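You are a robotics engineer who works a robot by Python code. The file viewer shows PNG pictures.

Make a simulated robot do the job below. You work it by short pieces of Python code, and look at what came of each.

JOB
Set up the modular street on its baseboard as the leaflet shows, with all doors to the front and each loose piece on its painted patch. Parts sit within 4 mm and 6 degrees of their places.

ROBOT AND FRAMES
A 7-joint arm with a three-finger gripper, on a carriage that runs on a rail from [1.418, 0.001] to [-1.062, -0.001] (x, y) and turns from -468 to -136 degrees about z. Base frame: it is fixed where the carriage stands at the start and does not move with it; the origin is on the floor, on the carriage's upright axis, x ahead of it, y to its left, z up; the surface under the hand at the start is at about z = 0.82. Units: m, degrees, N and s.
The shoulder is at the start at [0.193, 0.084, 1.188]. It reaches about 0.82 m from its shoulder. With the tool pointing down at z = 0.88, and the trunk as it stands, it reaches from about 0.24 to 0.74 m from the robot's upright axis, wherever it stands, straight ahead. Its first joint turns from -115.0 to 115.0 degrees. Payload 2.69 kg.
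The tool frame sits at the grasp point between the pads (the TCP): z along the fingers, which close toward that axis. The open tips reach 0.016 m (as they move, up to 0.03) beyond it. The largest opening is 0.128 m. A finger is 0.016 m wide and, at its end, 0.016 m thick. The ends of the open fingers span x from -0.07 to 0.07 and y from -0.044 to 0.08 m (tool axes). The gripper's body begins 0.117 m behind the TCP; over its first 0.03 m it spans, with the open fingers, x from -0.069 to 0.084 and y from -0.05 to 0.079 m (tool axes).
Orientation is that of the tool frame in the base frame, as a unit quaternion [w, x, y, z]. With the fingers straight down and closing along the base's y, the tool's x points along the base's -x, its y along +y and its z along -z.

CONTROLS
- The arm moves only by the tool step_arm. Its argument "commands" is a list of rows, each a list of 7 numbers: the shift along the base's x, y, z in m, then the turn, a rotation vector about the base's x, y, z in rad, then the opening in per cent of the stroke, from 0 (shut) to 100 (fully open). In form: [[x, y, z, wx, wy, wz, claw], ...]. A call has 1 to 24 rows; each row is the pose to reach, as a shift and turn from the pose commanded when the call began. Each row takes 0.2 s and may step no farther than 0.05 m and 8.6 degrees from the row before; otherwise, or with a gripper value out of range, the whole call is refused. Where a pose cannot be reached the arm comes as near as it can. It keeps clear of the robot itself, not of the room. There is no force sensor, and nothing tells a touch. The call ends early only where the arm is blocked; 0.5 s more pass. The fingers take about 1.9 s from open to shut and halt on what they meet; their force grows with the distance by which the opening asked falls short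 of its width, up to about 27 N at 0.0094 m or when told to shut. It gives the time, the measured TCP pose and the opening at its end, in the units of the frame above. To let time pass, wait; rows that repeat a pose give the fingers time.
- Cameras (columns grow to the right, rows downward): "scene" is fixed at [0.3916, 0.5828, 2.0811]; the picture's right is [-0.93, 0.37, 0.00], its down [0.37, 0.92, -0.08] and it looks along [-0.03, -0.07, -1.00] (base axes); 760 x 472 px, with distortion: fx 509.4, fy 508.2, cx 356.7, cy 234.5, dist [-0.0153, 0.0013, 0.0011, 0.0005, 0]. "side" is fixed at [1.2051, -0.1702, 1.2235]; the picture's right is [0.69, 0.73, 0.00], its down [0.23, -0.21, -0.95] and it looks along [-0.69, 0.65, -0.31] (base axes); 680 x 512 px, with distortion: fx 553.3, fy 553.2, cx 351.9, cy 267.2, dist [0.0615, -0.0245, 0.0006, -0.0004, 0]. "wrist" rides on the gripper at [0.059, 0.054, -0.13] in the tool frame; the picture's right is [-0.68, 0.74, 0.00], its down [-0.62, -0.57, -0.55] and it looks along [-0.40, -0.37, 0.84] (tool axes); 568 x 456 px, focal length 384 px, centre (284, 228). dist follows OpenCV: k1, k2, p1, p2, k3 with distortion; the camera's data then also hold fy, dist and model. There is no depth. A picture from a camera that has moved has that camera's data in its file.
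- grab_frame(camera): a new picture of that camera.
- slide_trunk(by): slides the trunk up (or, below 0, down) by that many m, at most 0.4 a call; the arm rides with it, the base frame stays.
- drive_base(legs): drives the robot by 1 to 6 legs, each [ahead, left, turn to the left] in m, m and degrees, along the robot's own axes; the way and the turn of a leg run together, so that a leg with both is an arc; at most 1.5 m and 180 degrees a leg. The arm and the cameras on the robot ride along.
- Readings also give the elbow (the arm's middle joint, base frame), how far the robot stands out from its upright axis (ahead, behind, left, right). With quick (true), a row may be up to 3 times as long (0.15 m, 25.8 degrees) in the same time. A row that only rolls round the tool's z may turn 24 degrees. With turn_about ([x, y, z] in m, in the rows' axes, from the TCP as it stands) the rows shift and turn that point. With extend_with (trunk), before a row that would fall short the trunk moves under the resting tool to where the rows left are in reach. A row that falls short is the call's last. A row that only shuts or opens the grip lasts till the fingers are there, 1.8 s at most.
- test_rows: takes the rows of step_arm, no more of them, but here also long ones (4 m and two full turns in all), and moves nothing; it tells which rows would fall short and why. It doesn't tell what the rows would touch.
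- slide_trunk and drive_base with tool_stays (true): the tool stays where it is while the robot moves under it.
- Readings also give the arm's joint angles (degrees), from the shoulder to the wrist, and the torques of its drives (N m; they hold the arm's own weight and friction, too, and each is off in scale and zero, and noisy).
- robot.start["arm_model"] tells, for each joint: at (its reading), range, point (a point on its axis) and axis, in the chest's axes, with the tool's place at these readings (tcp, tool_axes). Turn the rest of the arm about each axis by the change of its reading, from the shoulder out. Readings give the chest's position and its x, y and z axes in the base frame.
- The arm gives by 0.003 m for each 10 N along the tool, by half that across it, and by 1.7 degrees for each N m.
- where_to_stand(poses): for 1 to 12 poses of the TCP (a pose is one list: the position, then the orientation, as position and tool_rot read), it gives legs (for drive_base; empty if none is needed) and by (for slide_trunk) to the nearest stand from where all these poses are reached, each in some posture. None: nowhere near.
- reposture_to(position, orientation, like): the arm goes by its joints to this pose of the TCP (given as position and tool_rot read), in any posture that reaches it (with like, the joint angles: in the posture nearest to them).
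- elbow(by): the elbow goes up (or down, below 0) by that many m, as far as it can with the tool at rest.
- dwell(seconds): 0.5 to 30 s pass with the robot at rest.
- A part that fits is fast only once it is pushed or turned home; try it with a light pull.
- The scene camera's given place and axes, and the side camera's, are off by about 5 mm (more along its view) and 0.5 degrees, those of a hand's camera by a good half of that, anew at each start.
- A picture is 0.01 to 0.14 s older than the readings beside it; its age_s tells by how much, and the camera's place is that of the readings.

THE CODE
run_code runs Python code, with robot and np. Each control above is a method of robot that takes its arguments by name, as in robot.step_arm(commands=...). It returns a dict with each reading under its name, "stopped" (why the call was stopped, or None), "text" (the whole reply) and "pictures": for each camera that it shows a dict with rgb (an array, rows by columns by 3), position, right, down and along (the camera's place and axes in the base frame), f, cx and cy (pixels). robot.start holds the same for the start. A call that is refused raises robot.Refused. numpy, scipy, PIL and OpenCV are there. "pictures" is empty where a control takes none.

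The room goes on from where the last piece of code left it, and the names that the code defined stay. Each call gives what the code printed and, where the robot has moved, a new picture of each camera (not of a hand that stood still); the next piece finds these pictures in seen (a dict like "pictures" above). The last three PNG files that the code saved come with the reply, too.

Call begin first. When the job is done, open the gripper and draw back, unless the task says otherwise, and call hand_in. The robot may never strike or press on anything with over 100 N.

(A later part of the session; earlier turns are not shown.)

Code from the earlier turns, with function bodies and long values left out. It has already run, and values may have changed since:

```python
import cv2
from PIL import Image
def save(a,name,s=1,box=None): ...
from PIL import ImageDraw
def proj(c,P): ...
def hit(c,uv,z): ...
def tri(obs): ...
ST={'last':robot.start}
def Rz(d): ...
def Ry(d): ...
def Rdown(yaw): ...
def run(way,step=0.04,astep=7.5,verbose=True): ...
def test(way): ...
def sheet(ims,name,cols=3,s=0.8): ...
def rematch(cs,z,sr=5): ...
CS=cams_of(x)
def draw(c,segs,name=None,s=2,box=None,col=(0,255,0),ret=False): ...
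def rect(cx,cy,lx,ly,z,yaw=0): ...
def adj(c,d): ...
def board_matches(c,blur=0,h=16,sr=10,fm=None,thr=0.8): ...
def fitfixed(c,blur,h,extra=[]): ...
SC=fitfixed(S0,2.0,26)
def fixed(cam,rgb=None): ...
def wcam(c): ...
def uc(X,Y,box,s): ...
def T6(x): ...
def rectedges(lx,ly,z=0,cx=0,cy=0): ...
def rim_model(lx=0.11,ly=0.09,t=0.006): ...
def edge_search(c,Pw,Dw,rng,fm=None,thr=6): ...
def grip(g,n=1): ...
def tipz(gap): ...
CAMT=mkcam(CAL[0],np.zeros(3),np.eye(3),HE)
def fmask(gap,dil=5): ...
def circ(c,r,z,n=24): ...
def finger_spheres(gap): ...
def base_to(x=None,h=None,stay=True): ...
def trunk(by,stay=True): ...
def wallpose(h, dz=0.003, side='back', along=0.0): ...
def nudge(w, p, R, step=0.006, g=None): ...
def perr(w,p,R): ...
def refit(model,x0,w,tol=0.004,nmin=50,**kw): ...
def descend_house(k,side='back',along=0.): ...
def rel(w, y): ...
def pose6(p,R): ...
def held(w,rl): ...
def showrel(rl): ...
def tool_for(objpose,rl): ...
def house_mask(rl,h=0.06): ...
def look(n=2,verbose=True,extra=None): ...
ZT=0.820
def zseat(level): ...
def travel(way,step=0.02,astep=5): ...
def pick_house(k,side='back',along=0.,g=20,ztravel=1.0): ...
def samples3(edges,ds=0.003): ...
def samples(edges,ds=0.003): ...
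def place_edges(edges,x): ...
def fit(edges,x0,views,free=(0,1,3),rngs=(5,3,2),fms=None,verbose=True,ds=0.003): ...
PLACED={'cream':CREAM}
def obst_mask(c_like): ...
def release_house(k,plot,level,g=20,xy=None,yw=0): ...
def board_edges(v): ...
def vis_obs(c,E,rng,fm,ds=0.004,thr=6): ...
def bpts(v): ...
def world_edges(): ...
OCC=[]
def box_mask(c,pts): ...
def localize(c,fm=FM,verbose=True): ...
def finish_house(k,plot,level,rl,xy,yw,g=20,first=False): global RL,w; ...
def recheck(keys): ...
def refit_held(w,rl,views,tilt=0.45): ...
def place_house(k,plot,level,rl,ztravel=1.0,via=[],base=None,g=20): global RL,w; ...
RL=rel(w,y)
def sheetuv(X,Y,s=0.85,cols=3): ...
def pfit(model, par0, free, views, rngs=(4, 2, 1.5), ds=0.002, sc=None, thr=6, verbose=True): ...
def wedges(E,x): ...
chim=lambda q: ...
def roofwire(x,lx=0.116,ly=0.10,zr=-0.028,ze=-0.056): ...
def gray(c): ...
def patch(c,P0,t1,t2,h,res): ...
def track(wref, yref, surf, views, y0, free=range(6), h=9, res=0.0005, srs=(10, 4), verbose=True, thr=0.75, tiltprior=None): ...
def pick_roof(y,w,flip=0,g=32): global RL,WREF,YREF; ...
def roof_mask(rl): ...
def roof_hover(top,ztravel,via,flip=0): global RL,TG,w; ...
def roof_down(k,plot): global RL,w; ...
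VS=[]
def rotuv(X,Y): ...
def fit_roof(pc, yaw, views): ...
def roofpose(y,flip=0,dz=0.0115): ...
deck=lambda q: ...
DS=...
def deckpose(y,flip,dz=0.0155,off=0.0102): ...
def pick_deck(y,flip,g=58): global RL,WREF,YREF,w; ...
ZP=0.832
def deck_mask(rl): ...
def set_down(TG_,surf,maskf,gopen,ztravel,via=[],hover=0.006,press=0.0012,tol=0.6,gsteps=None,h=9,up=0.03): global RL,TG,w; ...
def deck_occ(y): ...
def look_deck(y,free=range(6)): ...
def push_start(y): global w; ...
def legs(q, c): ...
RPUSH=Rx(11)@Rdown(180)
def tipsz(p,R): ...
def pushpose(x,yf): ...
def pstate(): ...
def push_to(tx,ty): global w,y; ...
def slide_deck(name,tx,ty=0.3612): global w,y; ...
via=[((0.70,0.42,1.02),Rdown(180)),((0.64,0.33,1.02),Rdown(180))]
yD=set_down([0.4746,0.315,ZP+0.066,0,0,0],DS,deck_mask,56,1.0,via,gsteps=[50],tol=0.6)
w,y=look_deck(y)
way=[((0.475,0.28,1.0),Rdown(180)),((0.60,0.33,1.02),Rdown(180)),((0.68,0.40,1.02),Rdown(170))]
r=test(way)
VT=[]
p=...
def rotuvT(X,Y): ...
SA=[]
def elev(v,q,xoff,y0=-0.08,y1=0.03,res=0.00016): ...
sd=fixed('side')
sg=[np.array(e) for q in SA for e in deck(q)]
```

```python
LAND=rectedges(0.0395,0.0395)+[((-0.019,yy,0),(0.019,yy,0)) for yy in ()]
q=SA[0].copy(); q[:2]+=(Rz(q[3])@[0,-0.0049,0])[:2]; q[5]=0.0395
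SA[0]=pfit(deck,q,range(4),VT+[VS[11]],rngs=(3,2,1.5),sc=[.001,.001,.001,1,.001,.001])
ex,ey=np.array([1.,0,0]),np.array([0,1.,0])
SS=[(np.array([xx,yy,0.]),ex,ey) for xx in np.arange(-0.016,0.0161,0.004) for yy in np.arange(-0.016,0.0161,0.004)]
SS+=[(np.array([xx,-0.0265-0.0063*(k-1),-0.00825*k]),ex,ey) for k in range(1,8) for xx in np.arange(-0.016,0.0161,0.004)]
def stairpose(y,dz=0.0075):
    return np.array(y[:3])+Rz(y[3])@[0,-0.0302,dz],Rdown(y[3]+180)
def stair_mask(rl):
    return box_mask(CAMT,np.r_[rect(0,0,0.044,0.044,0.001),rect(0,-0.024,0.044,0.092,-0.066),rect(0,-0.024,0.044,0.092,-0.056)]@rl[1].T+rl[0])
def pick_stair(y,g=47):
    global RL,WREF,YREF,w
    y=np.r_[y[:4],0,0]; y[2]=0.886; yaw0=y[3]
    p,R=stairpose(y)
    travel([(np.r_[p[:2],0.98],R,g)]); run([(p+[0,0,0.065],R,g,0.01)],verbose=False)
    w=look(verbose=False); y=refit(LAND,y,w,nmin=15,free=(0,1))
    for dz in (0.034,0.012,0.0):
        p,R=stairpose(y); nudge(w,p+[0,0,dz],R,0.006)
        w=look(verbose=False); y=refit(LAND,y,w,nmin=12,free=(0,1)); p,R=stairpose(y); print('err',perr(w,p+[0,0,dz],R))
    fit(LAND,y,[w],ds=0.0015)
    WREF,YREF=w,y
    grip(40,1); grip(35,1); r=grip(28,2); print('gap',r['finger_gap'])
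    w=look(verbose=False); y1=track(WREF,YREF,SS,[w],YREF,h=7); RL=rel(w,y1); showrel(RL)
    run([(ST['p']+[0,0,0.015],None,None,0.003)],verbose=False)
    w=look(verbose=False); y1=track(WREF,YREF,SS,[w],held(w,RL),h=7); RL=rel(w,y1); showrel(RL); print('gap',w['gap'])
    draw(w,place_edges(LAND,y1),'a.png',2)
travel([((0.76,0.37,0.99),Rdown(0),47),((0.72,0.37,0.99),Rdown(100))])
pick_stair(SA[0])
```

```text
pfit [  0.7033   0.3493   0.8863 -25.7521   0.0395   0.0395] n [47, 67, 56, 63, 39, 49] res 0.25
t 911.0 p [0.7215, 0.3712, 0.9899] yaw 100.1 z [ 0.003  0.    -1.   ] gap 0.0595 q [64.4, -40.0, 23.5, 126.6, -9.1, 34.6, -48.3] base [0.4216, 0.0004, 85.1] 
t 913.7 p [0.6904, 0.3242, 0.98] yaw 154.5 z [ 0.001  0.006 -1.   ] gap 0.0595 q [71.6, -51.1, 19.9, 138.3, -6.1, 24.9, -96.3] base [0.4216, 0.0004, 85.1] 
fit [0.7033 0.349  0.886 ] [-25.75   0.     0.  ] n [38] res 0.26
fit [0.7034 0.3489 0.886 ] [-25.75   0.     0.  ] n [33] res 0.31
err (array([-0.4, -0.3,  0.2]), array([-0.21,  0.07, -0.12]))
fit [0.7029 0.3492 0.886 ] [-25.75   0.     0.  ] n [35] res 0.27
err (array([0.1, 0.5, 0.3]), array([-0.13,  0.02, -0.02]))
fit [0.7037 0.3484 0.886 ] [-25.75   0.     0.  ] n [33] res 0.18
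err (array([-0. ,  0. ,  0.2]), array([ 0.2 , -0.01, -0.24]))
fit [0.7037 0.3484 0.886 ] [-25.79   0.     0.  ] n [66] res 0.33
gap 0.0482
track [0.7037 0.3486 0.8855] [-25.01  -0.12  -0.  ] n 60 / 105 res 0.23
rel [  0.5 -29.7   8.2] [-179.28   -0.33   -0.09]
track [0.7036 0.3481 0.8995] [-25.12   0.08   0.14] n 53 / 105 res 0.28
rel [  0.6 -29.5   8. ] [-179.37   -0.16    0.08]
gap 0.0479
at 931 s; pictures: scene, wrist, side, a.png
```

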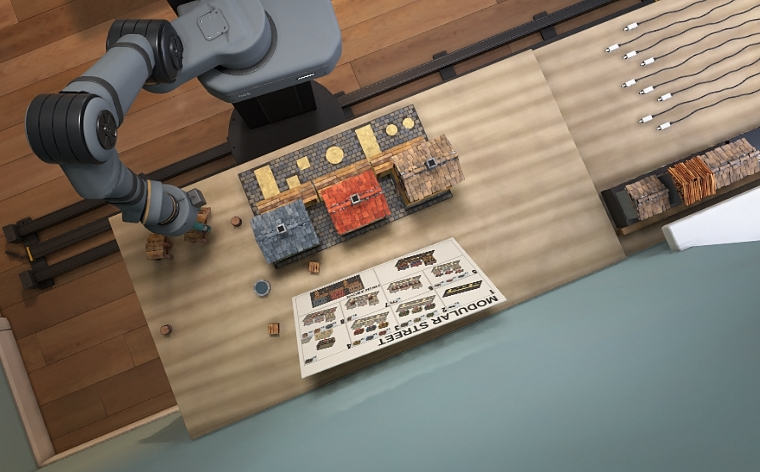

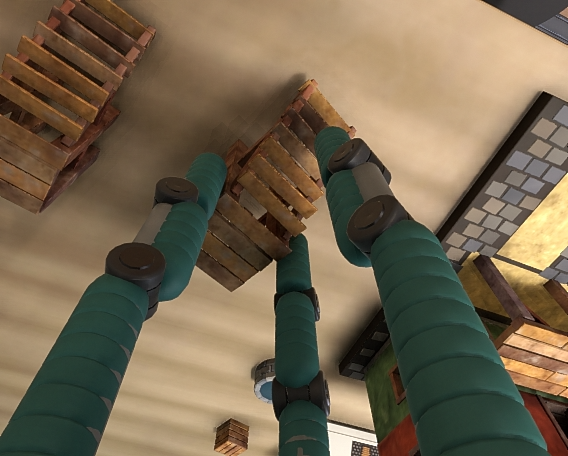

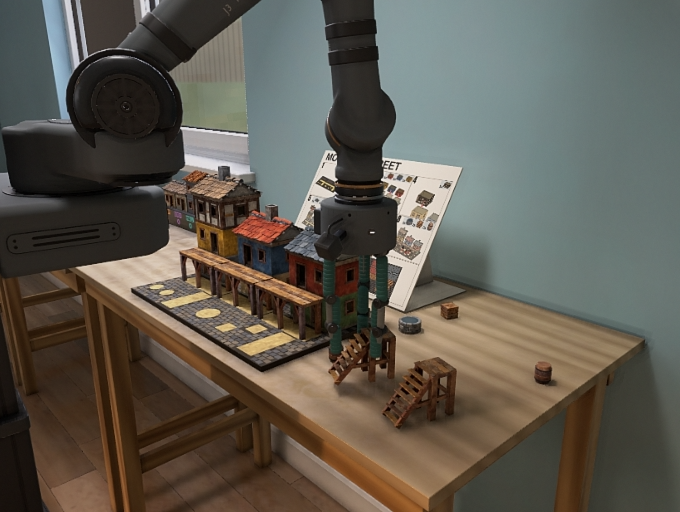

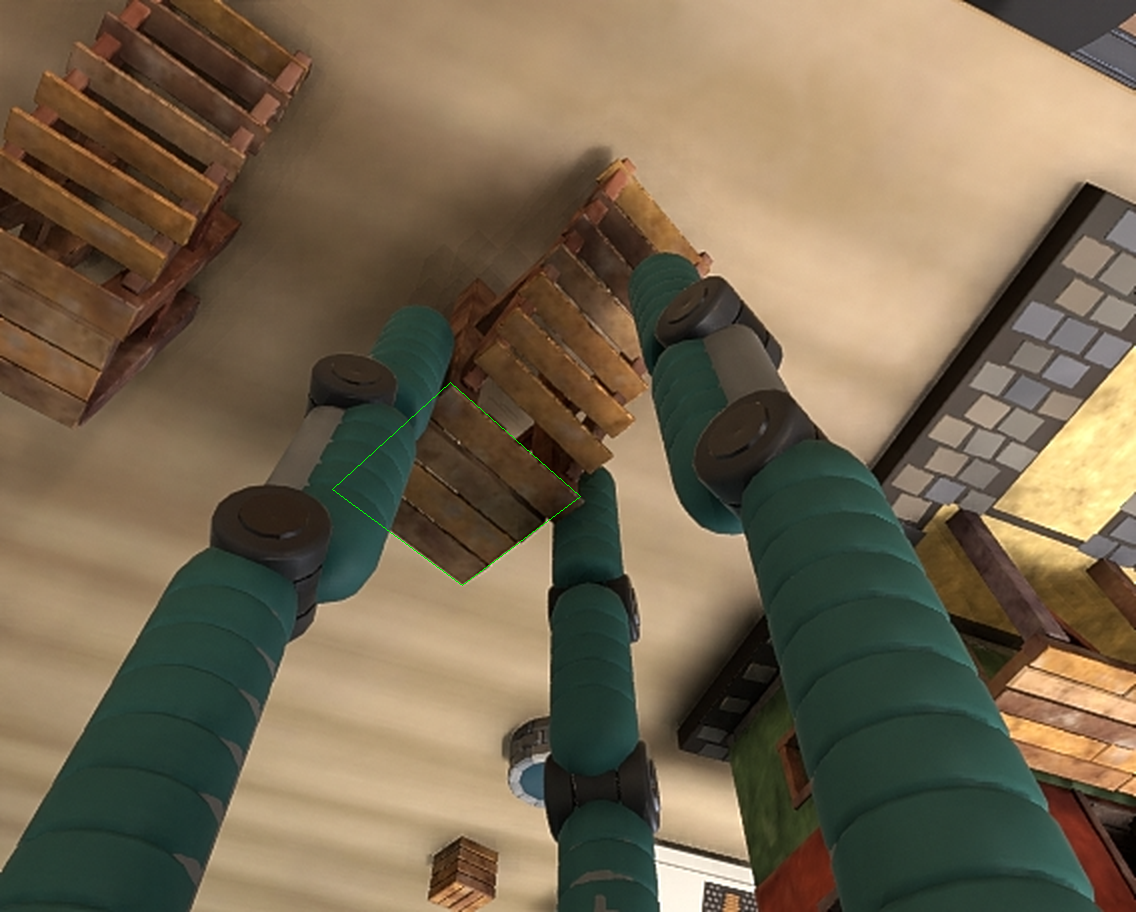

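```python
def set_down(TG_,surf,maskf,gopen,ztravel,via=[],hover=0.006,press=0.0012,tol=0.6,gsteps=None,h=9,up=0.03,off=(0,0),free=range(6),tr=None):
    global RL,w,TG
    if tr is None: tr=lambda w,y0: track(WREF,YREF,surf,[w],y0,h=h,free=free,thr=0.7)
    TG=np.array(TG_,float); p,R=tool_for(TG,RL); o=np.r_[off,0]
    travel(list(via)+[(np.r_[p[:2],ztravel]+o,R)])
    run([(p+o+[0,0,0.022],R,None,0.01)],verbose=False)
    w=look(extra=maskf(RL)); y=tr(w,held(w,RL)); RL=rel(w,y); showrel(RL)
    if o.any():
        p,R=tool_for(TG+[0,0,hover,0,0,0],RL); nudge(w,p+o*0.5,R,0.004); w=look(extra=maskf(RL),verbose=False)
    for i in range(5):
        p,R=tool_for(TG+[0,0,hover,0,0,0],RL)
        nudge(w,p if i==0 else w['tpe']+0.7*(p-w['tpe']),R,0.003)
        w=look(extra=maskf(RL),verbose=False); e=perr(w,p,R); print(' hover',w['loc'],e)
        if not w['loc']: raise RuntimeError('no fix')
        if np.abs(e[0][:2]).max()<tol and np.abs(e[1]).max()<0.4: break
    p,R=tool_for(TG,RL); d=p-w['tpe']
    run([(ST['p']+[0.5*d[0],0.5*d[1],d[2]-press*0.5],None,None,0.002)],verbose=False)
    w=look(extra=maskf(RL),verbose=False); y=tr(w,held(w,RL)); print('seat',TG[2])
    if y[2]-TG[2]>0.0002:
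        run([(ST['p']+[0,0,-min(0.002,y[2]-TG[2]+0.0005)],None,None,0.002)],verbose=False)
        w=look(extra=maskf(RL),verbose=False); y=tr(w,held(w,RL))
    if y[2]-TG[2]>0.0025: raise RuntimeError('not down')
    for g in (gsteps or []): grip(g,1)
    grip(gopen,2)
    w=look(extra=maskf(RL),verbose=False)
    try: y=tr(w,y)
    except RuntimeError as e: print(e)
    run([(ST['p']+[0,0,up],None,None,0.005)],verbose=False)
    w=look(extra=maskf(RL),verbose=False)
    return y
run([(np.r_[ST['p'][:2],1.0],None,None,0.012)],verbose=False)
travel([((0.72,0.45,1.06),Rdown(175))])
base_to(0.68,110)
via=[((0.68,0.45,1.12),Rdown(180)),((0.50,0.38,1.12),Rdown(180)),((0.36,0.28,1.08),Rdown(180))]
r=test(via+[((0.2377,0.278,1.0),Rdown(180)),((0.2377,0.286,0.905),Rdown(180))]); assert 'every row' in r['text']
yS=set_down([0.2377,0.3162,ZP+0.066,0,0,0],SS,stair_mask,47,1.0,via,gsteps=[40],h=7,off=(0,-0.008),up=0.045)
y=fit(LAND,np.r_[yS[:2],0.898,yS[3]],[w],ds=0.0015)
draw(w,place_edges(LAND,y)+[rect(0.2377,0.2923,0.04,0.088,ZP)],'a.png',2);
```

```text
t 936.7 p [0.7202, 0.4496, 1.0609] yaw 175.1 z [-0.002 -0.002 -1.   ] gap 0.0481 q [63.1, -44.5, 25.3, 101.2, -16.9, 62.8, -125.7] base [0.4216, 0.0004, 85.1] 
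t 947.2 p [0.7223, 0.4511, 1.0615] yaw 174.8 z [ 0.002 -0.004 -1.   ] gap 0.0481 q [63.7, -53.8, 12.2, 122.2, -14.2, 53.4, -89.0] base [0.68, -0.0011, 109.9] 
every row is in reach
t 954.4 p [0.2388, 0.279, 1.0001] yaw 179.3 z [-0.004  0.    -1.   ] gap 0.0479 q [5.5, -65.5, 36.2, 97.5, -14.3, 53.9, -23.9] base [0.68, -0.0011, 109.8] 
fix n 83 56 res 0.32 d(prior) [0.1 0.1 0.5] [-0.12 -0.03  0.01] d(cmd) [0.4 0.8 0.5]
track [0.238  0.3092 0.9201] [-0.06 -0.19 -0.08] n 49 / 105 res 0.31
rel [  0.6 -29.8   8.3] [-179.44   -0.11   -0.13]
 hover 140 (array([-0.1,  0.3, -0.5]), array([-0.01,  0.27, -0.11]))
track [0.2377 0.3166 0.8979] [ 0.05 -0.12  0.7 ] n 48 / 105 res 0.35
seat 0.8979999999999999
track [0.237  0.3167 0.8976] [ 0.25 -0.36  0.39] n 69 / 105 res 0.30
fit [0.237  0.3165 0.898 ] [-1.04  0.    0.  ] n [73] res 0.26
at 968 s; pictures: scene, wrist, side, a.png
```

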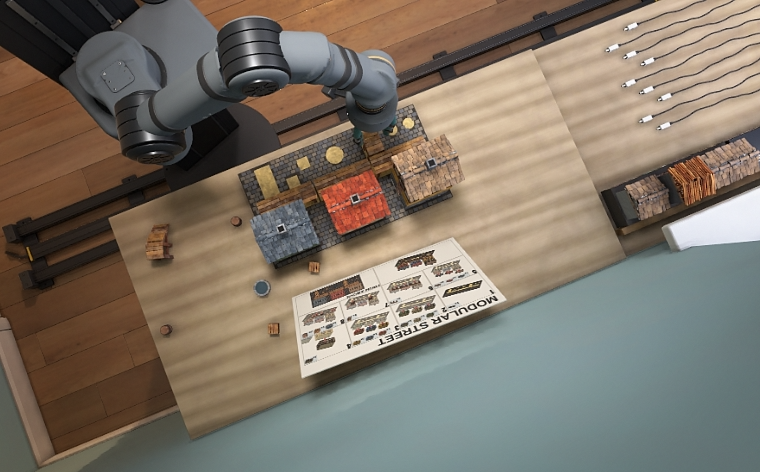

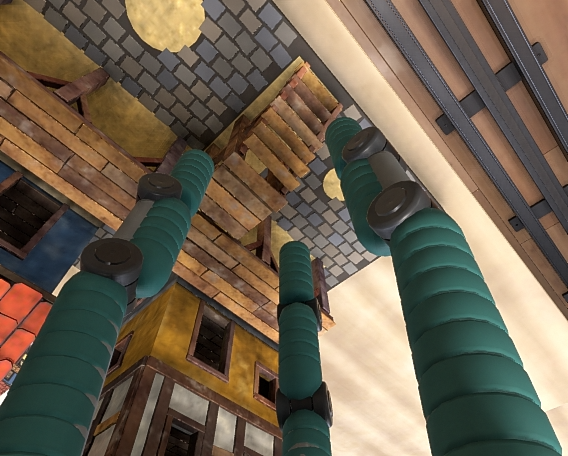

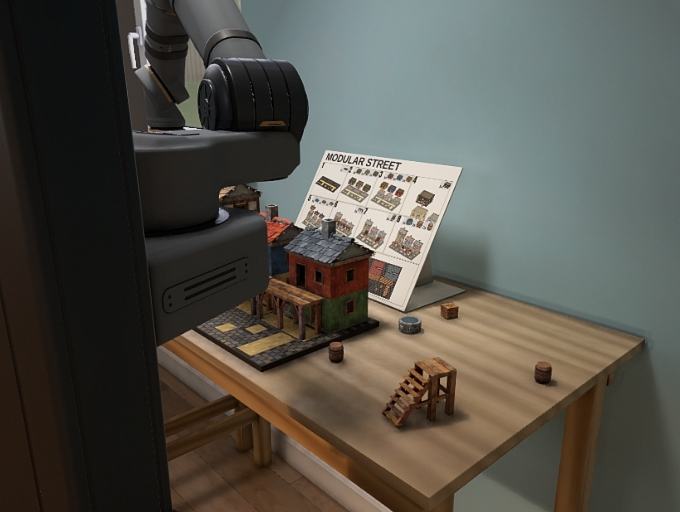

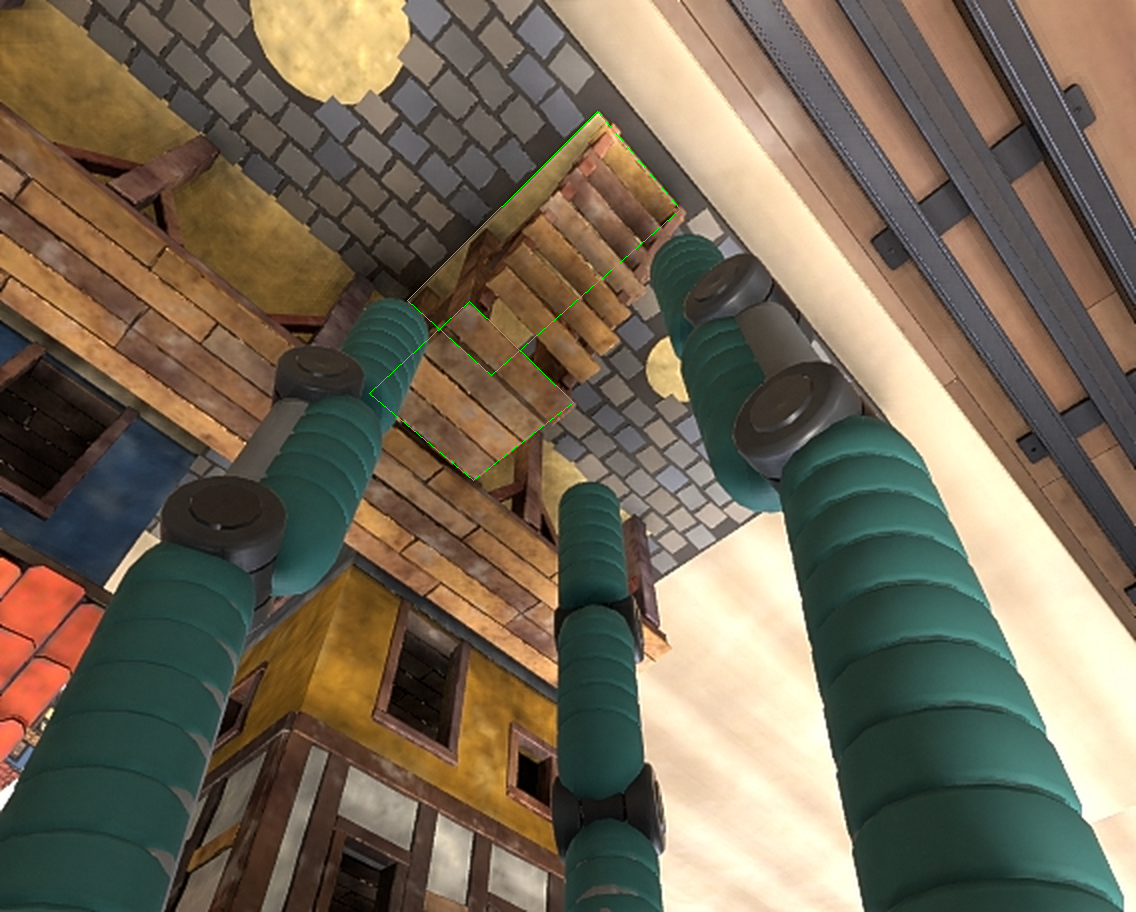

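```python
def stair_occ(y): return np.r_[rect(y[0],y[1],0.044,0.044,0.899),rect(y[0],y[1]-0.024,0.044,0.092,ZP),rect(y[0],y[1]-0.024,0.044,0.092,ZP+0.01)]
OCC.append(stair_occ(y))
STAIR=LAND+[((sx*0.0195,-0.018,-0.064),(sx*0.0195,-0.018,-0.045)) for sx in (-1,1)]
def stair_wire(y):
    E=list(LAND)+[((-0.019,-0.030-0.0063*(k-1),-0.00825*k),(0.019,-0.030-0.0063*(k-1),-0.00825*k)) for k in range(1,8)]
    return place_edges(E,y)
travel([((0.2377,0.275,0.98),Rdown(132.7),100)],step=0.012)
w=look(); y=fit(LAND,y,[w],ds=0.0015); PLACED['stair_left']=y.copy()
uu=proj(w,[0.2377,0.295,0.86]).astype(int)
save(np.rot90(draw(w,stair_wire(np.r_[0.2377,0.3163,0.898,0,0,0])+[(rect(0.2377,0.2923,0.04,0.088,ZP),(255,0,255))],None,4.5,(uu[0]-90,uu[1]-100,uu[0]+90,uu[1]+110)),2),'a.png')
way=[((0.36,0.28,1.06),Rdown(150)),((0.50,0.38,1.10),Rdown(165)),((0.70,0.45,1.08),Rdown(165))]
r=test(way); assert 'every row' in r['text']
travel(way); base_to(0.50,90)
```

```text
t 970.6 p [0.2374, 0.275, 0.9806] yaw 132.7 z [-0.002  0.005 -1.   ] gap 0.1281 q [6.8, -67.8, 39.2, 97.7, -13.7, 50.1, 25.4] base [0.68, -0.0011, 109.8] 
fix n 216 107 res 0.25 d(prior) [-0.1  0.4 -0.3] [ 0.08 -0.05 -0.02] d(cmd) [-0.3  0.3 -0.4]
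fit [0.2366 0.3164 0.898 ] [-0.71  0.    0.  ] n [103] res 0.27
every row is in reach
t 977.8 p [0.7007, 0.4485, 1.0816] yaw 165.1 z [-0.002  0.    -1.   ] gap 0.128 q [59.6, -52.7, 8.6, 121.7, -15.4, 57.9, -77.7] base [0.68, -0.0011, 109.8] 
t 985.2 p [0.699, 0.4505, 1.0799] yaw 164.8 z [ 0.003  0.004 -1.   ] gap 0.1276 q [62.7, -51.9, 16.2, 110.6, -16.7, 62.1, -102.3] base [0.4999, -0.0018, 90.3]
at 985 s; pictures: scene, wrist, side, a.png
```

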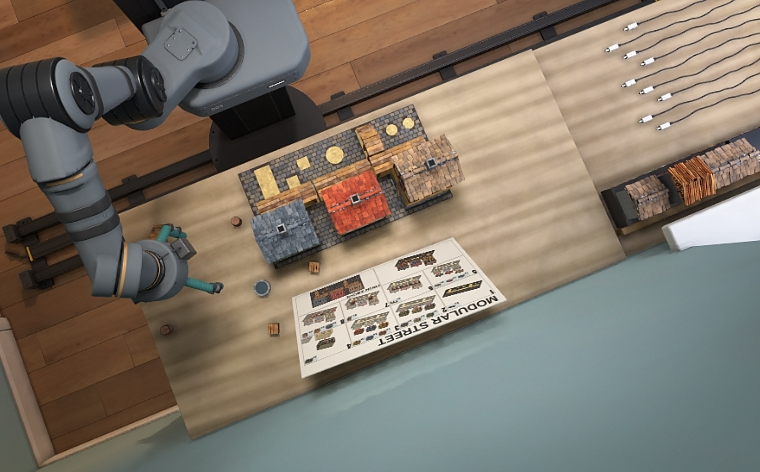

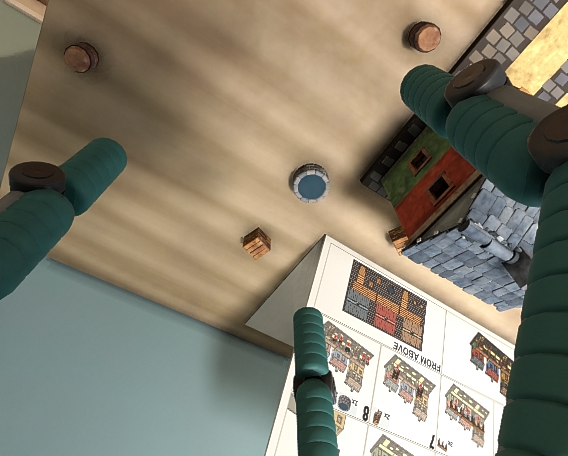

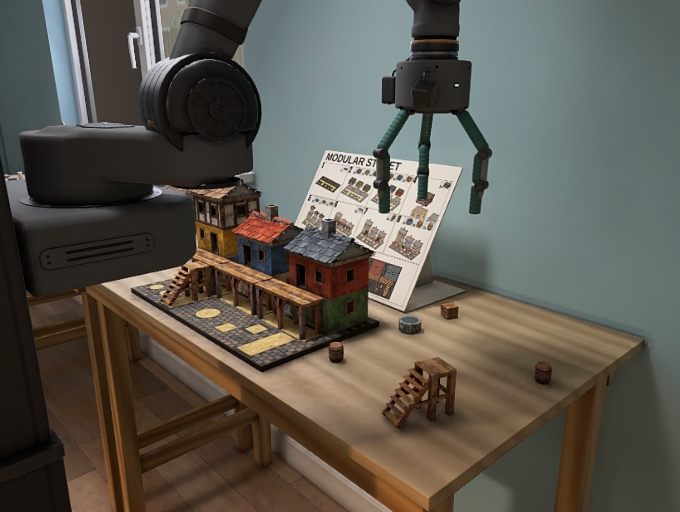

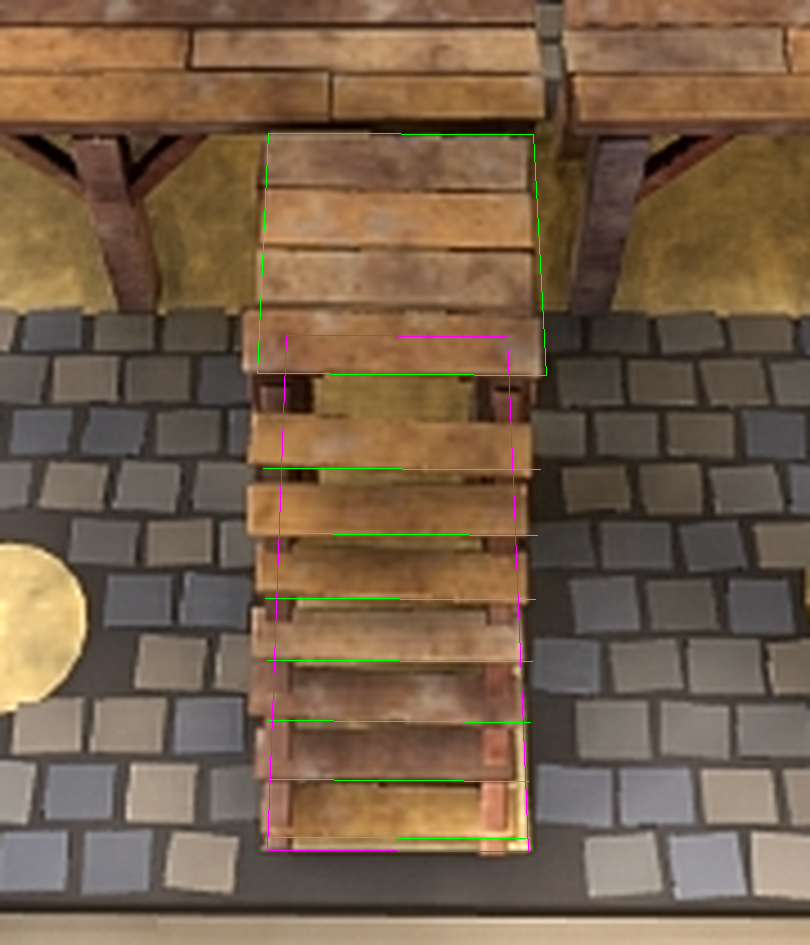

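```python
travel([((0.78,0.36,1.0),Rdown(165),47)])
pick_stair(SA[1])
```

```text
t 987.2 p [0.7816, 0.3586, 1.0006] yaw 164.9 z [ 0.001  0.004 -1.   ] gap 0.0601 q [77.6, -51.6, 21.7, 126.1, -9.2, 37.1, -110.7] base [0.4999, -0.0018, 90.3] 
t 988.3 p [0.7985, 0.3212, 0.9799] yaw 164.9 z [ 0.001  0.004 -1.   ] gap 0.0601 q [82.6, -51.7, 23.2, 131.4, -7.1, 29.2, -113.5] base [0.4999, -0.0018, 90.3] 
fit [0.8054 0.3498 0.886 ] [-15.16   0.     0.  ] n [38] res 0.26
fit [0.8053 0.3493 0.886 ] [-15.16   0.     0.  ] n [31] res 0.21
err (array([-2.1,  0.1,  0.5]), array([-0.23,  0.18,  0.02]))
fit [0.8056 0.3499 0.886 ] [-15.16   0.     0.  ] n [37] res 0.28
err (array([ 1.4, -0.5,  1. ]), array([0.12, 0.01, 0.09]))
fit [0.8066 0.3509 0.886 ] [-15.16   0.     0.  ] n [34] res 0.25
err (array([-0.1, -0.4,  0.1]), array([ 0.06, -0.02,  0.03]))
fit [0.8066 0.3509 0.886 ] [-15.07   0.     0.  ] n [66] res 0.24
gap 0.0477
track [0.8062 0.3502 0.885 ] [-14.62  -0.14   0.18] n 61 / 106 res 0.21
rel [  0.1 -30.2   8. ] [-179.12   -0.2     0.2 ]
track [0.8053 0.3499 0.9003] [-14.89  -0.06  -0.08] n 58 / 106 res 0.24
rel [  0.2 -30.1   7.8] [-179.41   -0.14   -0.07]
gap 0.0477
at 1005 s; pictures: scene, wrist, side, a.png
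```

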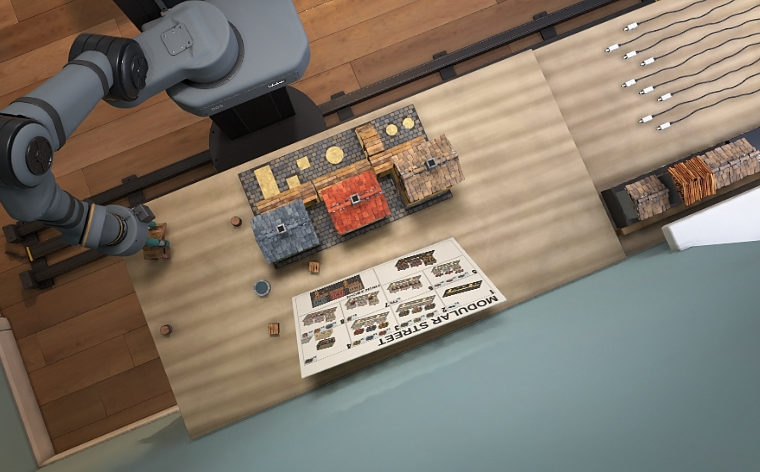

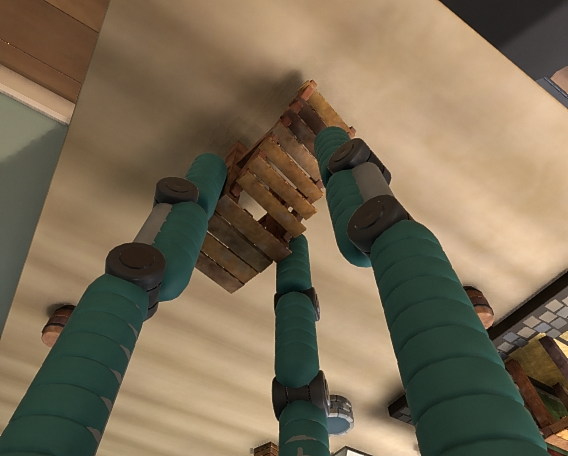

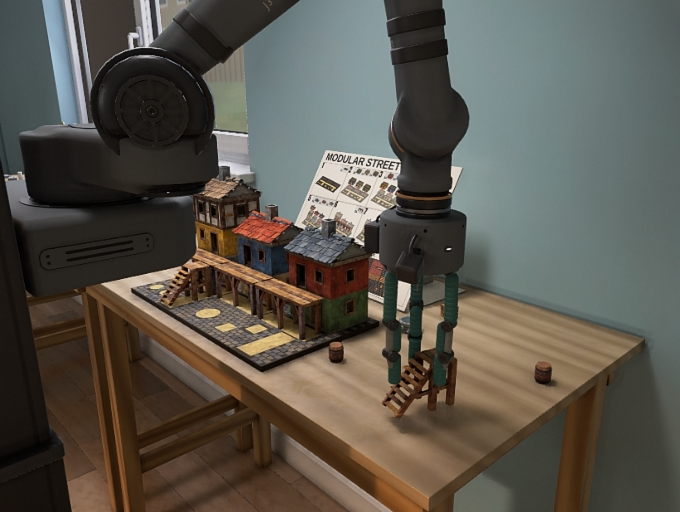

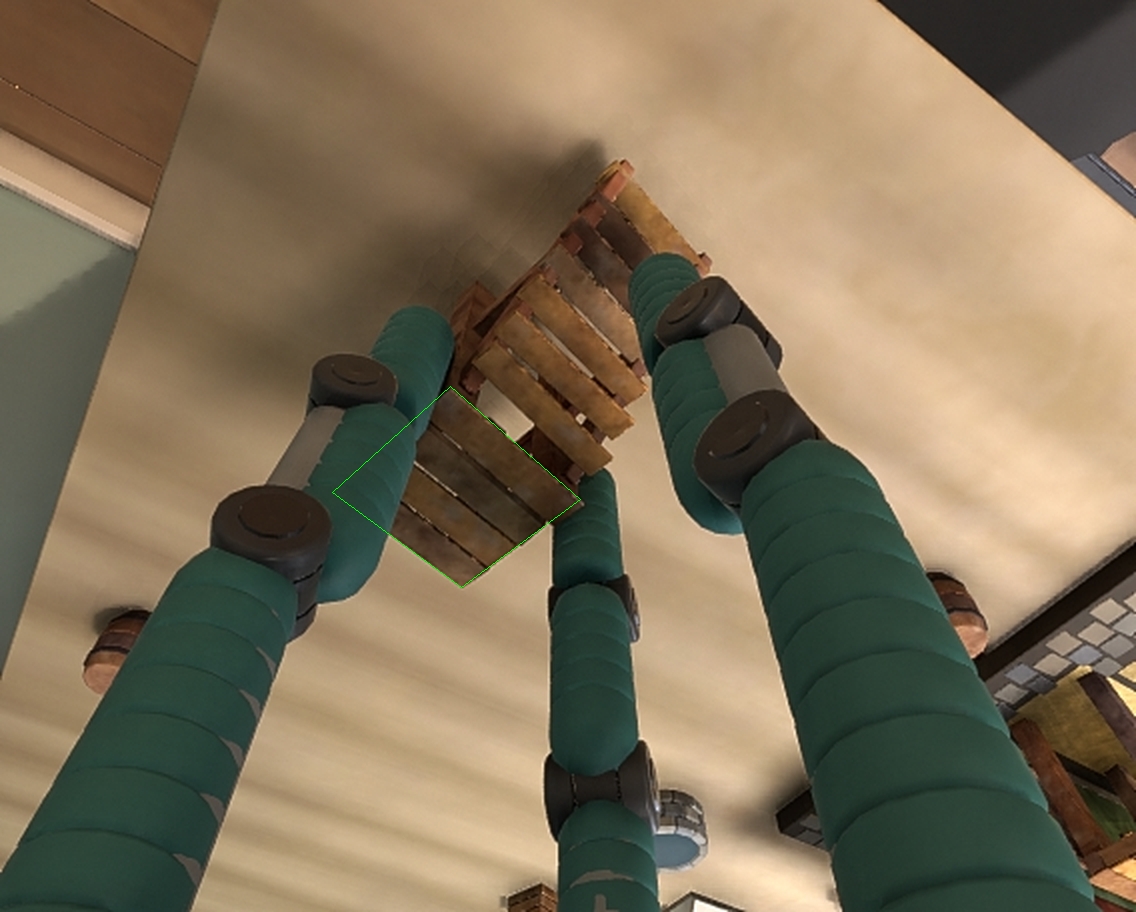

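```python
run([(np.r_[ST['p'][:2],1.0],None,None,0.012)],verbose=False)
travel([((0.76,0.45,1.03),Rdown(175))])
base_to(0.88,100)
via=[((0.66,0.38,1.02),Rdown(180)),((0.60,0.29,1.01),Rdown(180))]
r=test(via+[((0.5075,0.278,1.0),Rdown(180)),((0.5075,0.286,0.905),Rdown(180))]); assert 'every row' in r['text']
yS=set_down([0.5082,0.3160,ZP+0.066,0.6,0,0],SS,stair_mask,47,1.0,via,gsteps=[40],h=7,off=(0,-0.008),up=0.045)
OCC.append(stair_occ(yS))
travel([((0.5075,0.275,0.98),Rdown(132.7),100)],step=0.012)
w=look(); y=fit(LAND,np.r_[yS[:2],0.898,yS[3]],[w],ds=0.0015); PLACED['stair_right']=y.copy()
uu=proj(w,[0.5075,0.295,0.86]).astype(int)
save(np.rot90(draw(w,stair_wire(np.r_[0.5075,0.3163,0.898,0,0,0])+[(rect(0.5075,0.2923,0.04,0.088,ZP),(255,0,255))],None,4.5,(uu[0]-90,uu[1]-100,uu[0]+90,uu[1]+110)),2),'a.png')
```

```text
t 1010.9 p [0.7609, 0.4495, 1.031] yaw 174.7 z [-0.    -0.004 -1.   ] gap 0.0477 q [65.3, -45.2, 25.3, 109.3, -14.2, 53.2, -118.8] base [0.4999, -0.0018, 90.3] 
t 1024.8 p [0.7608, 0.4496, 1.0305] yaw 175.4 z [-0.004  0.002 -1.   ] gap 0.0477 q [39.9, -64.4, 19.6, 119.3, -12.0, 47.6, -63.0] base [0.8741, -0.0029, 100.8] 
every row is in reach
t 1029.0 p [0.5072, 0.2781, 1.0006] yaw 179.9 z [-0.006  0.    -1.   ] gap 0.0477 q [7.2, -76.6, 30.0, 109.8, -12.1, 46.5, -22.2] base [0.8742, -0.0029, 100.8] 
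fix n 67 115 res 0.24 d(prior) [-0.4  0.6  0.2] [-0.1  -0.04  0.02] d(cmd) [-0.5  0.9  0.6]
track [0.508  0.3086 0.9209] [ 0.07  0.15 -0.28] n 46 / 106 res 0.31
rel [  0.5 -29.8   7.4] [-179.88    0.2    -0.39]
 hover 174 (array([ 0.2, -1. ,  0.9]), array([-0.07,  0.36, -0.03]))
 hover 173 (array([-0.7,  0.3,  0. ]), array([-0.24, -0.13, -0.03]))
 hover 172 (array([ 0.2, -0.2,  0.1]), array([ 0.37,  0.15, -0.01]))
track [0.5086 0.3158 0.898 ] [ 0.01  0.45 -0.68] n 51 / 106 res 0.38
seat 0.8979999999999999
track [0.5074 0.3165 0.8965] [ 1.56 -0.66  0.16] n 77 / 106 res 0.27
t 1048.0 p [0.5081, 0.2748, 0.9789] yaw 132.7 z [-0.007 -0.001 -1.   ] gap 0.128 q [7.4, -77.3, 32.5, 111.6, -10.6, 41.2, 27.1] base [0.8741, -0.0029, 100.8] 
fix n 99 120 res 0.25 d(prior) [-0.9  0.6  0.6] [-0.02  0.12 -0.02] d(cmd) [-0.5  0.2  0.1]
fit [0.5078 0.3157 0.898 ] [1.18 0.   0.  ] n [99] res 0.29
at 1049 s; pictures: scene, wrist, side, a.png
```

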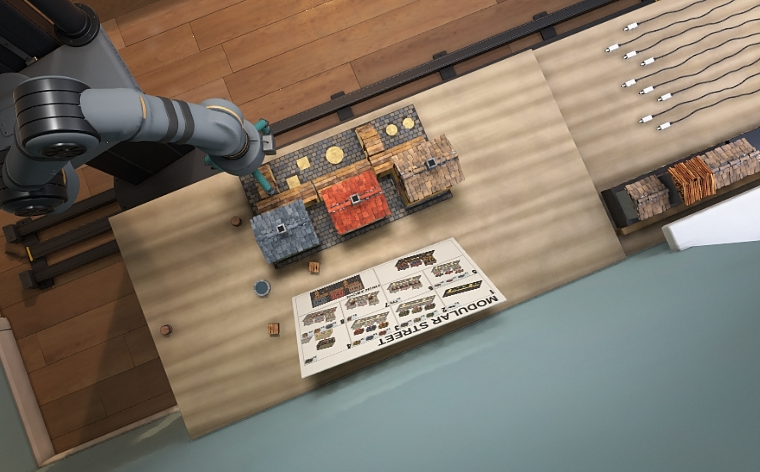

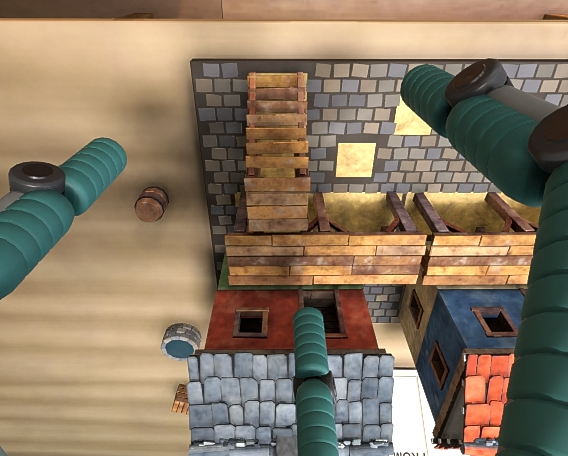

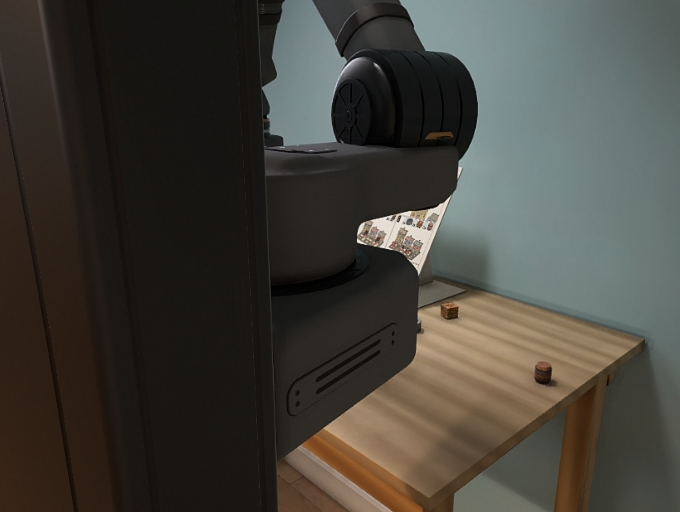

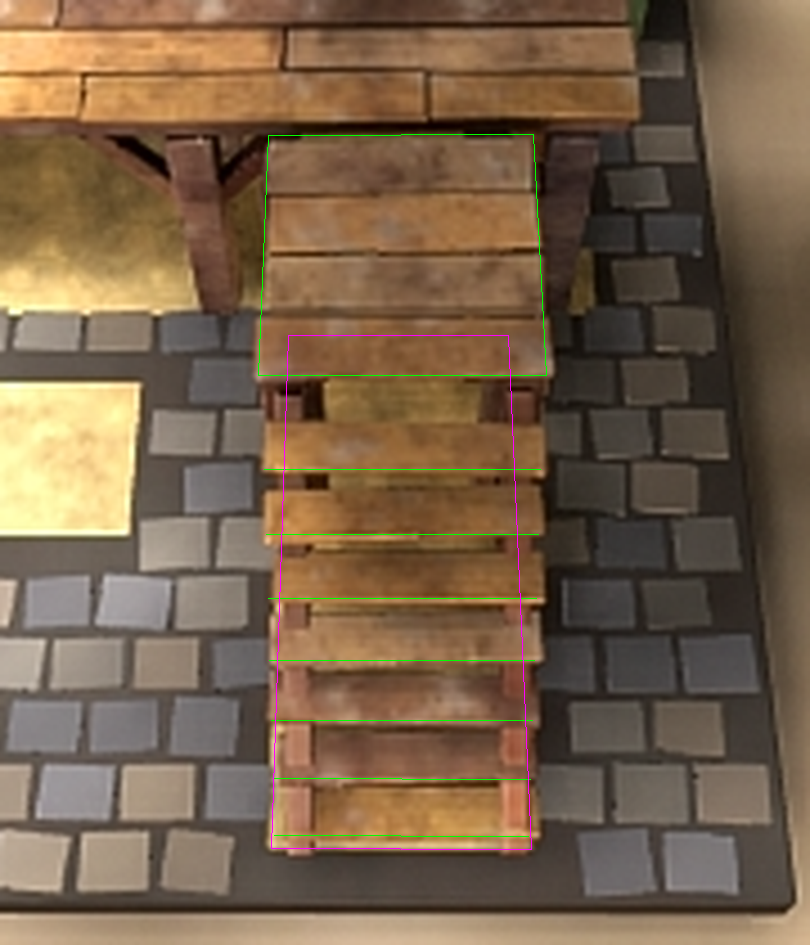

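```python
way=[((0.60,0.32,1.04),Rdown(132.7)),((0.68,0.44,1.03),Rdown(132.7))]
travel(way); base_to(0.62,92)
VU=[]
for p,yaw in [((0.68,0.50,0.97),132.7),((0.69,0.56,0.97),180),((0.68,0.56,0.99),222),((0.62,0.55,1.06),222),((0.52,0.55,1.07),200)]:
    travel([(p,Rdown(yaw),100 if p[2]<1.0 else 75)]); VU.append(look(verbose=False))
sheet([np.rot90(v['rgb'],2) for v in VU],'a.png',3,0.85)
```

```text
t 1051.9 p [0.6805, 0.4392, 1.03] yaw 132.7 z [-0.009 -0.    -1.   ] gap 0.128 q [29.5, -64.1, 22.2, 114.4, -12.7, 50.2, -11.2] base [0.8741, -0.0029, 100.8] 
t 1058.9 p [0.6809, 0.4394, 1.0303] yaw 132.5 z [-0.004  0.002 -1.   ] gap 0.128 q [49.4, -58.7, 14.4, 127.4, -11.0, 44.1, -43.1] base [0.621, -0.0009, 91.7] 
t 1060.3 p [0.6811, 0.5009, 0.9699] yaw 133.0 z [-0.004  0.002 -1.   ] gap 0.128 q [46.4, -53.0, 31.3, 117.2, -9.1, 36.5, -44.1] base [0.621, -0.001, 91.7] 
t 1063.2 p [0.6886, 0.5597, 0.9698] yaw -179.7 z [-0.002 -0.006 -1.   ] gap 0.128 q [43.7, -46.9, 38.7, 100.7, -12.0, 47.6, -98.0] base [0.621, -0.001, 91.7] 
t 1066.1 p [0.679, 0.5606, 0.9896] yaw -137.8 z [-0.002 -0.001 -1.   ] gap 0.128 q [44.0, -48.9, 36.3, 99.7, -13.5, 51.3, -139.0] base [0.621, -0.001, 91.7] 
t 1068.1 p [0.6182, 0.5502, 1.06] yaw -137.9 z [-0.001 -0.003 -1.   ] gap 0.0959 q [37.2, -49.7, 26.9, 97.6, -17.7, 65.2, -135.5] base [0.621, -0.001, 91.7] 
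t 1070.3 p [0.5173, 0.5508, 1.0678] yaw -160.1 z [ 0.004 -0.001 -1.   ] gap 0.0959 q [25.8, -49.6, 27.9, 93.3, -19.2, 69.1, -103.3] base [0.621, -0.001, 91.7]
at 1071 s; pictures: scene, wrist, side, a.png
```

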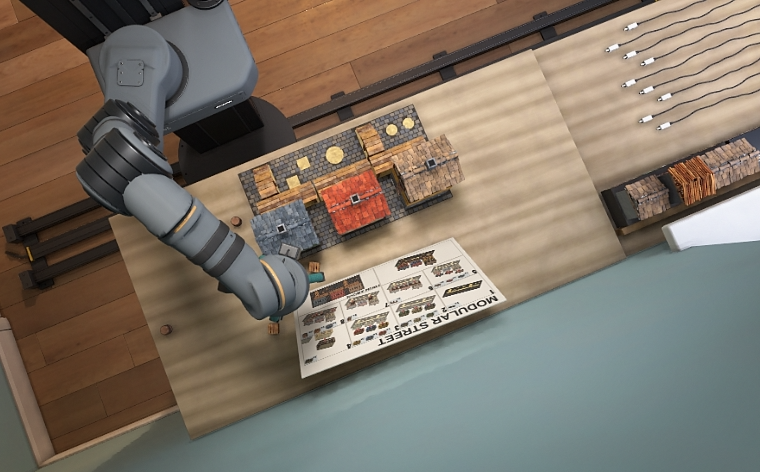

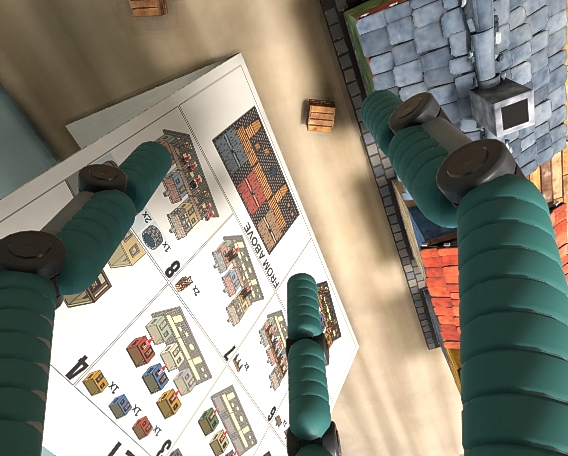

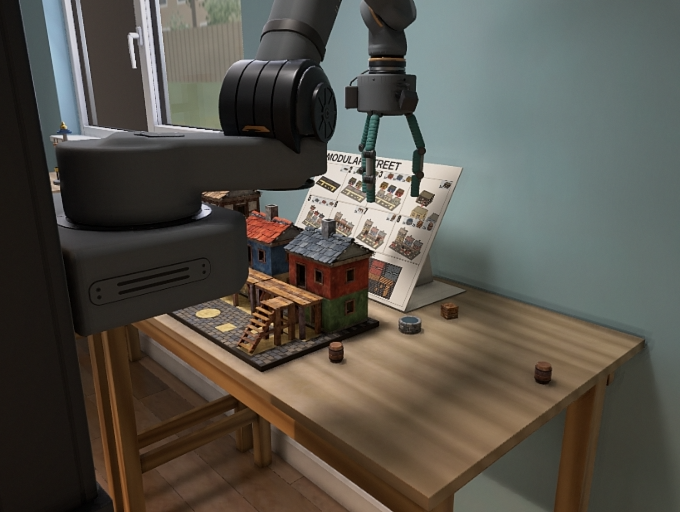

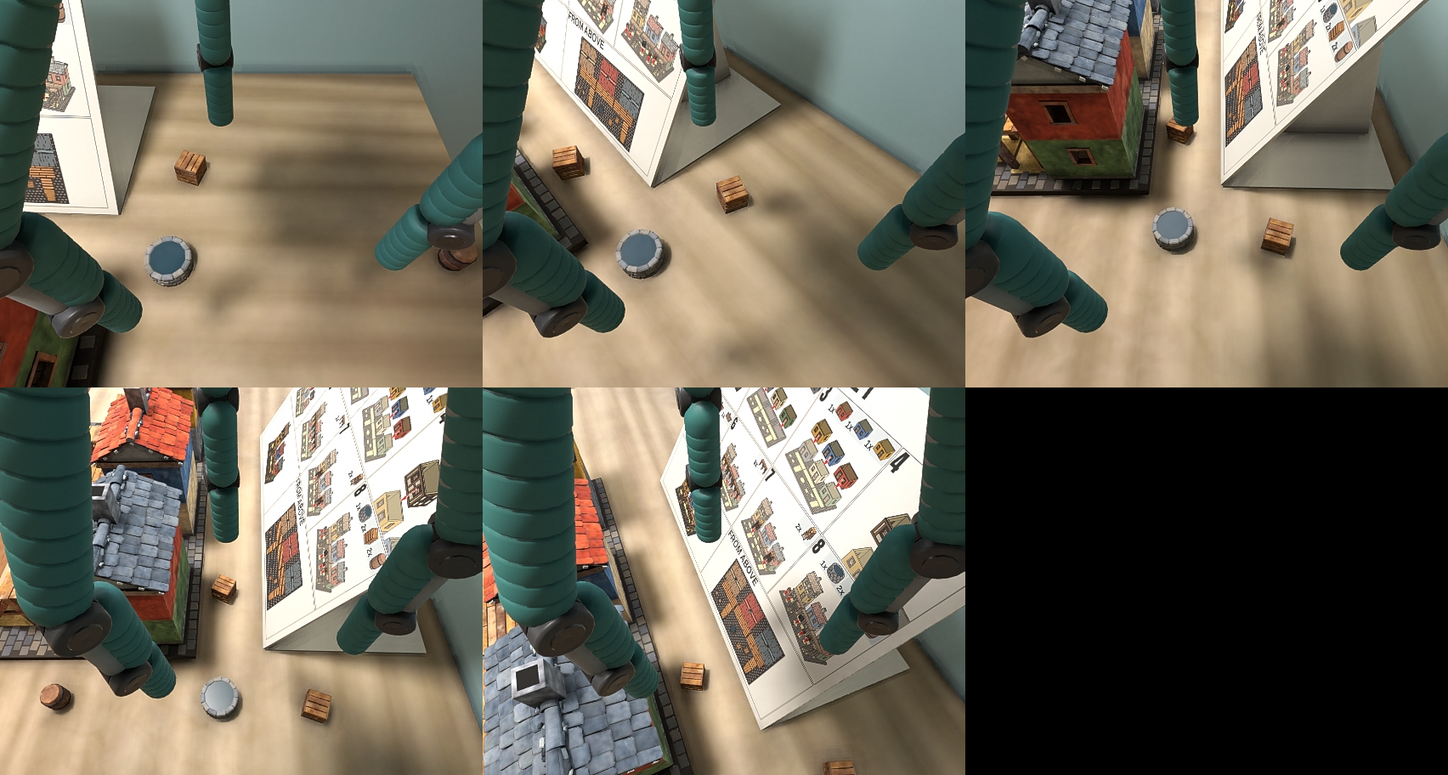

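```python
def boxE(a,b,h):
    E=rectedges(a,b); N=[(0,-1,0),(1,0,0),(0,1,0),(-1,0,0)]
    E+=[(e[0],e[1],n) for e,n in zip(rectedges(a,b,-h),N)]
    for e,n in zip(rectedges(a,b),N):
        for pt in e: E.append((pt,pt-[0,0,h],n))
    return E
def circE(r,z=0,n=20,normal=False):
    c=circ((0,0),r,z,n)
    return [(c[i],c[i+1])+((tuple((c[i]+c[i+1])*[1,1,0]/(2*r)),) if normal else ()) for i in range(n)]
def sh(X,Y):
    i,uv=sheetuv(X,Y); return VU[i],(567-uv[0],455-uv[1])
s6=[.001,.001,.001,1,.001,.001]
pC,_=tri([sh(190,160),sh(732,188),sh(1278,231),sh(318,703)]); pA,_=tri([sh(568,156),sh(224,585),sh(693,673)]); pW,_=tri([sh(169,257),sh(640,249),sh(1173,228),sh(220,694)])
print(pC,pA,pW)
crate=lambda q: wedges(boxE(q[4],q[5],q[2]-ZT),q[:4])
CC=pfit(crate,[*pC,-18,0.022,0.022],range(6),VU[:4]+[VS[1],VS[2]],rngs=(4,3,2,1.5),sc=s6,ds=0.0015)
CA=pfit(crate,[*pA,-22,0.022,0.022],range(6),[VU[1],VU[3],VU[4],CS[0],CS[2],CS[3]],rngs=(4,3,2,1.5),sc=s6,ds=0.0015)
well=lambda q: wedges(circE(q[4])+circE(q[5])+circE(q[4],ZT-q[2],normal=True),q[:4])
WL=pfit(well,[*pW,0,0.019,0.0135],[0,1,2,4,5],VU[:4],rngs=(4,3,2,1.5),sc=s6)
def rotuvT(X,Y):
    i,uv=sheetuv(X,Y); return VT[i],(567-uv[0],455-uv[1])
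pB1,_=tri([rotuvT(171,181),rotuvT(584,229),rotuvT(1096,347)]); print(pB1)
barrel=lambda q: wedges(circE(q[4]),q[:4])
B1=pfit(barrel,[*pB1,0,0.0095,0],[0,1,2,4],VT[:3],rngs=(3,2,1.5),sc=s6)
pB2=hit(SC,(164,330),B1[2]); 
B2=pfit(barrel,[*pB2,0,B1[4],0],[0,1],[VS[1],VS[5],VS[9],VS[10],VS[6]],rngs=(6,4,2,1.5),sc=s6)
ims=[]
for v,m,q in [(VU[0],crate,CC),(VU[1],crate,CC),(VU[1],crate,CA),(VU[4],crate,CA),(VU[0],well,WL),(VT[0],barrel,B1),(VS[10],barrel,B2),(sd,barrel,B2)]:
    uu=proj(v,q[:3]-[0,0,0.008]).astype(int); im=draw(v,[np.array(e[:2]) for e in m(q)],None,4.4,(uu[0]-40,uu[1]-40,uu[0]+40,uu[1]+40)); ims.append(im if v is sd else np.rot90(im,2))
sheet(ims,'a.png',4,1)
```

```text
[0.62444016 0.62475431 0.84539199] [0.47732473 0.52780042 0.84053874] [0.61371385 0.52492508 0.83627555]
pfit [  0.6233   0.6257   0.843  -19.6343   0.0239   0.0239] n [137, 145, 145, 143, 144, 85] res 0.27
pfit [  0.4781   0.5264   0.8433 -26.2131   0.0239   0.0237] n [19, 129, 129, 150, 140, 105] res 0.27
pfit [0.6136 0.524  0.8396 0.     0.0198 0.0153] n [126, 108, 109, 116] res 0.29
[0.61289898 0.34945029 0.84318711]
pfit [0.6114 0.3508 0.8409 0.     0.0106 0.    ] n [29, 28, 20] res 0.32
pfit [0.8657 0.5303 0.8409 0.     0.0106 0.    ] n [29, 22, 20, 31, 23] res 0.28
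at 1071 s; pictures: a.png
```

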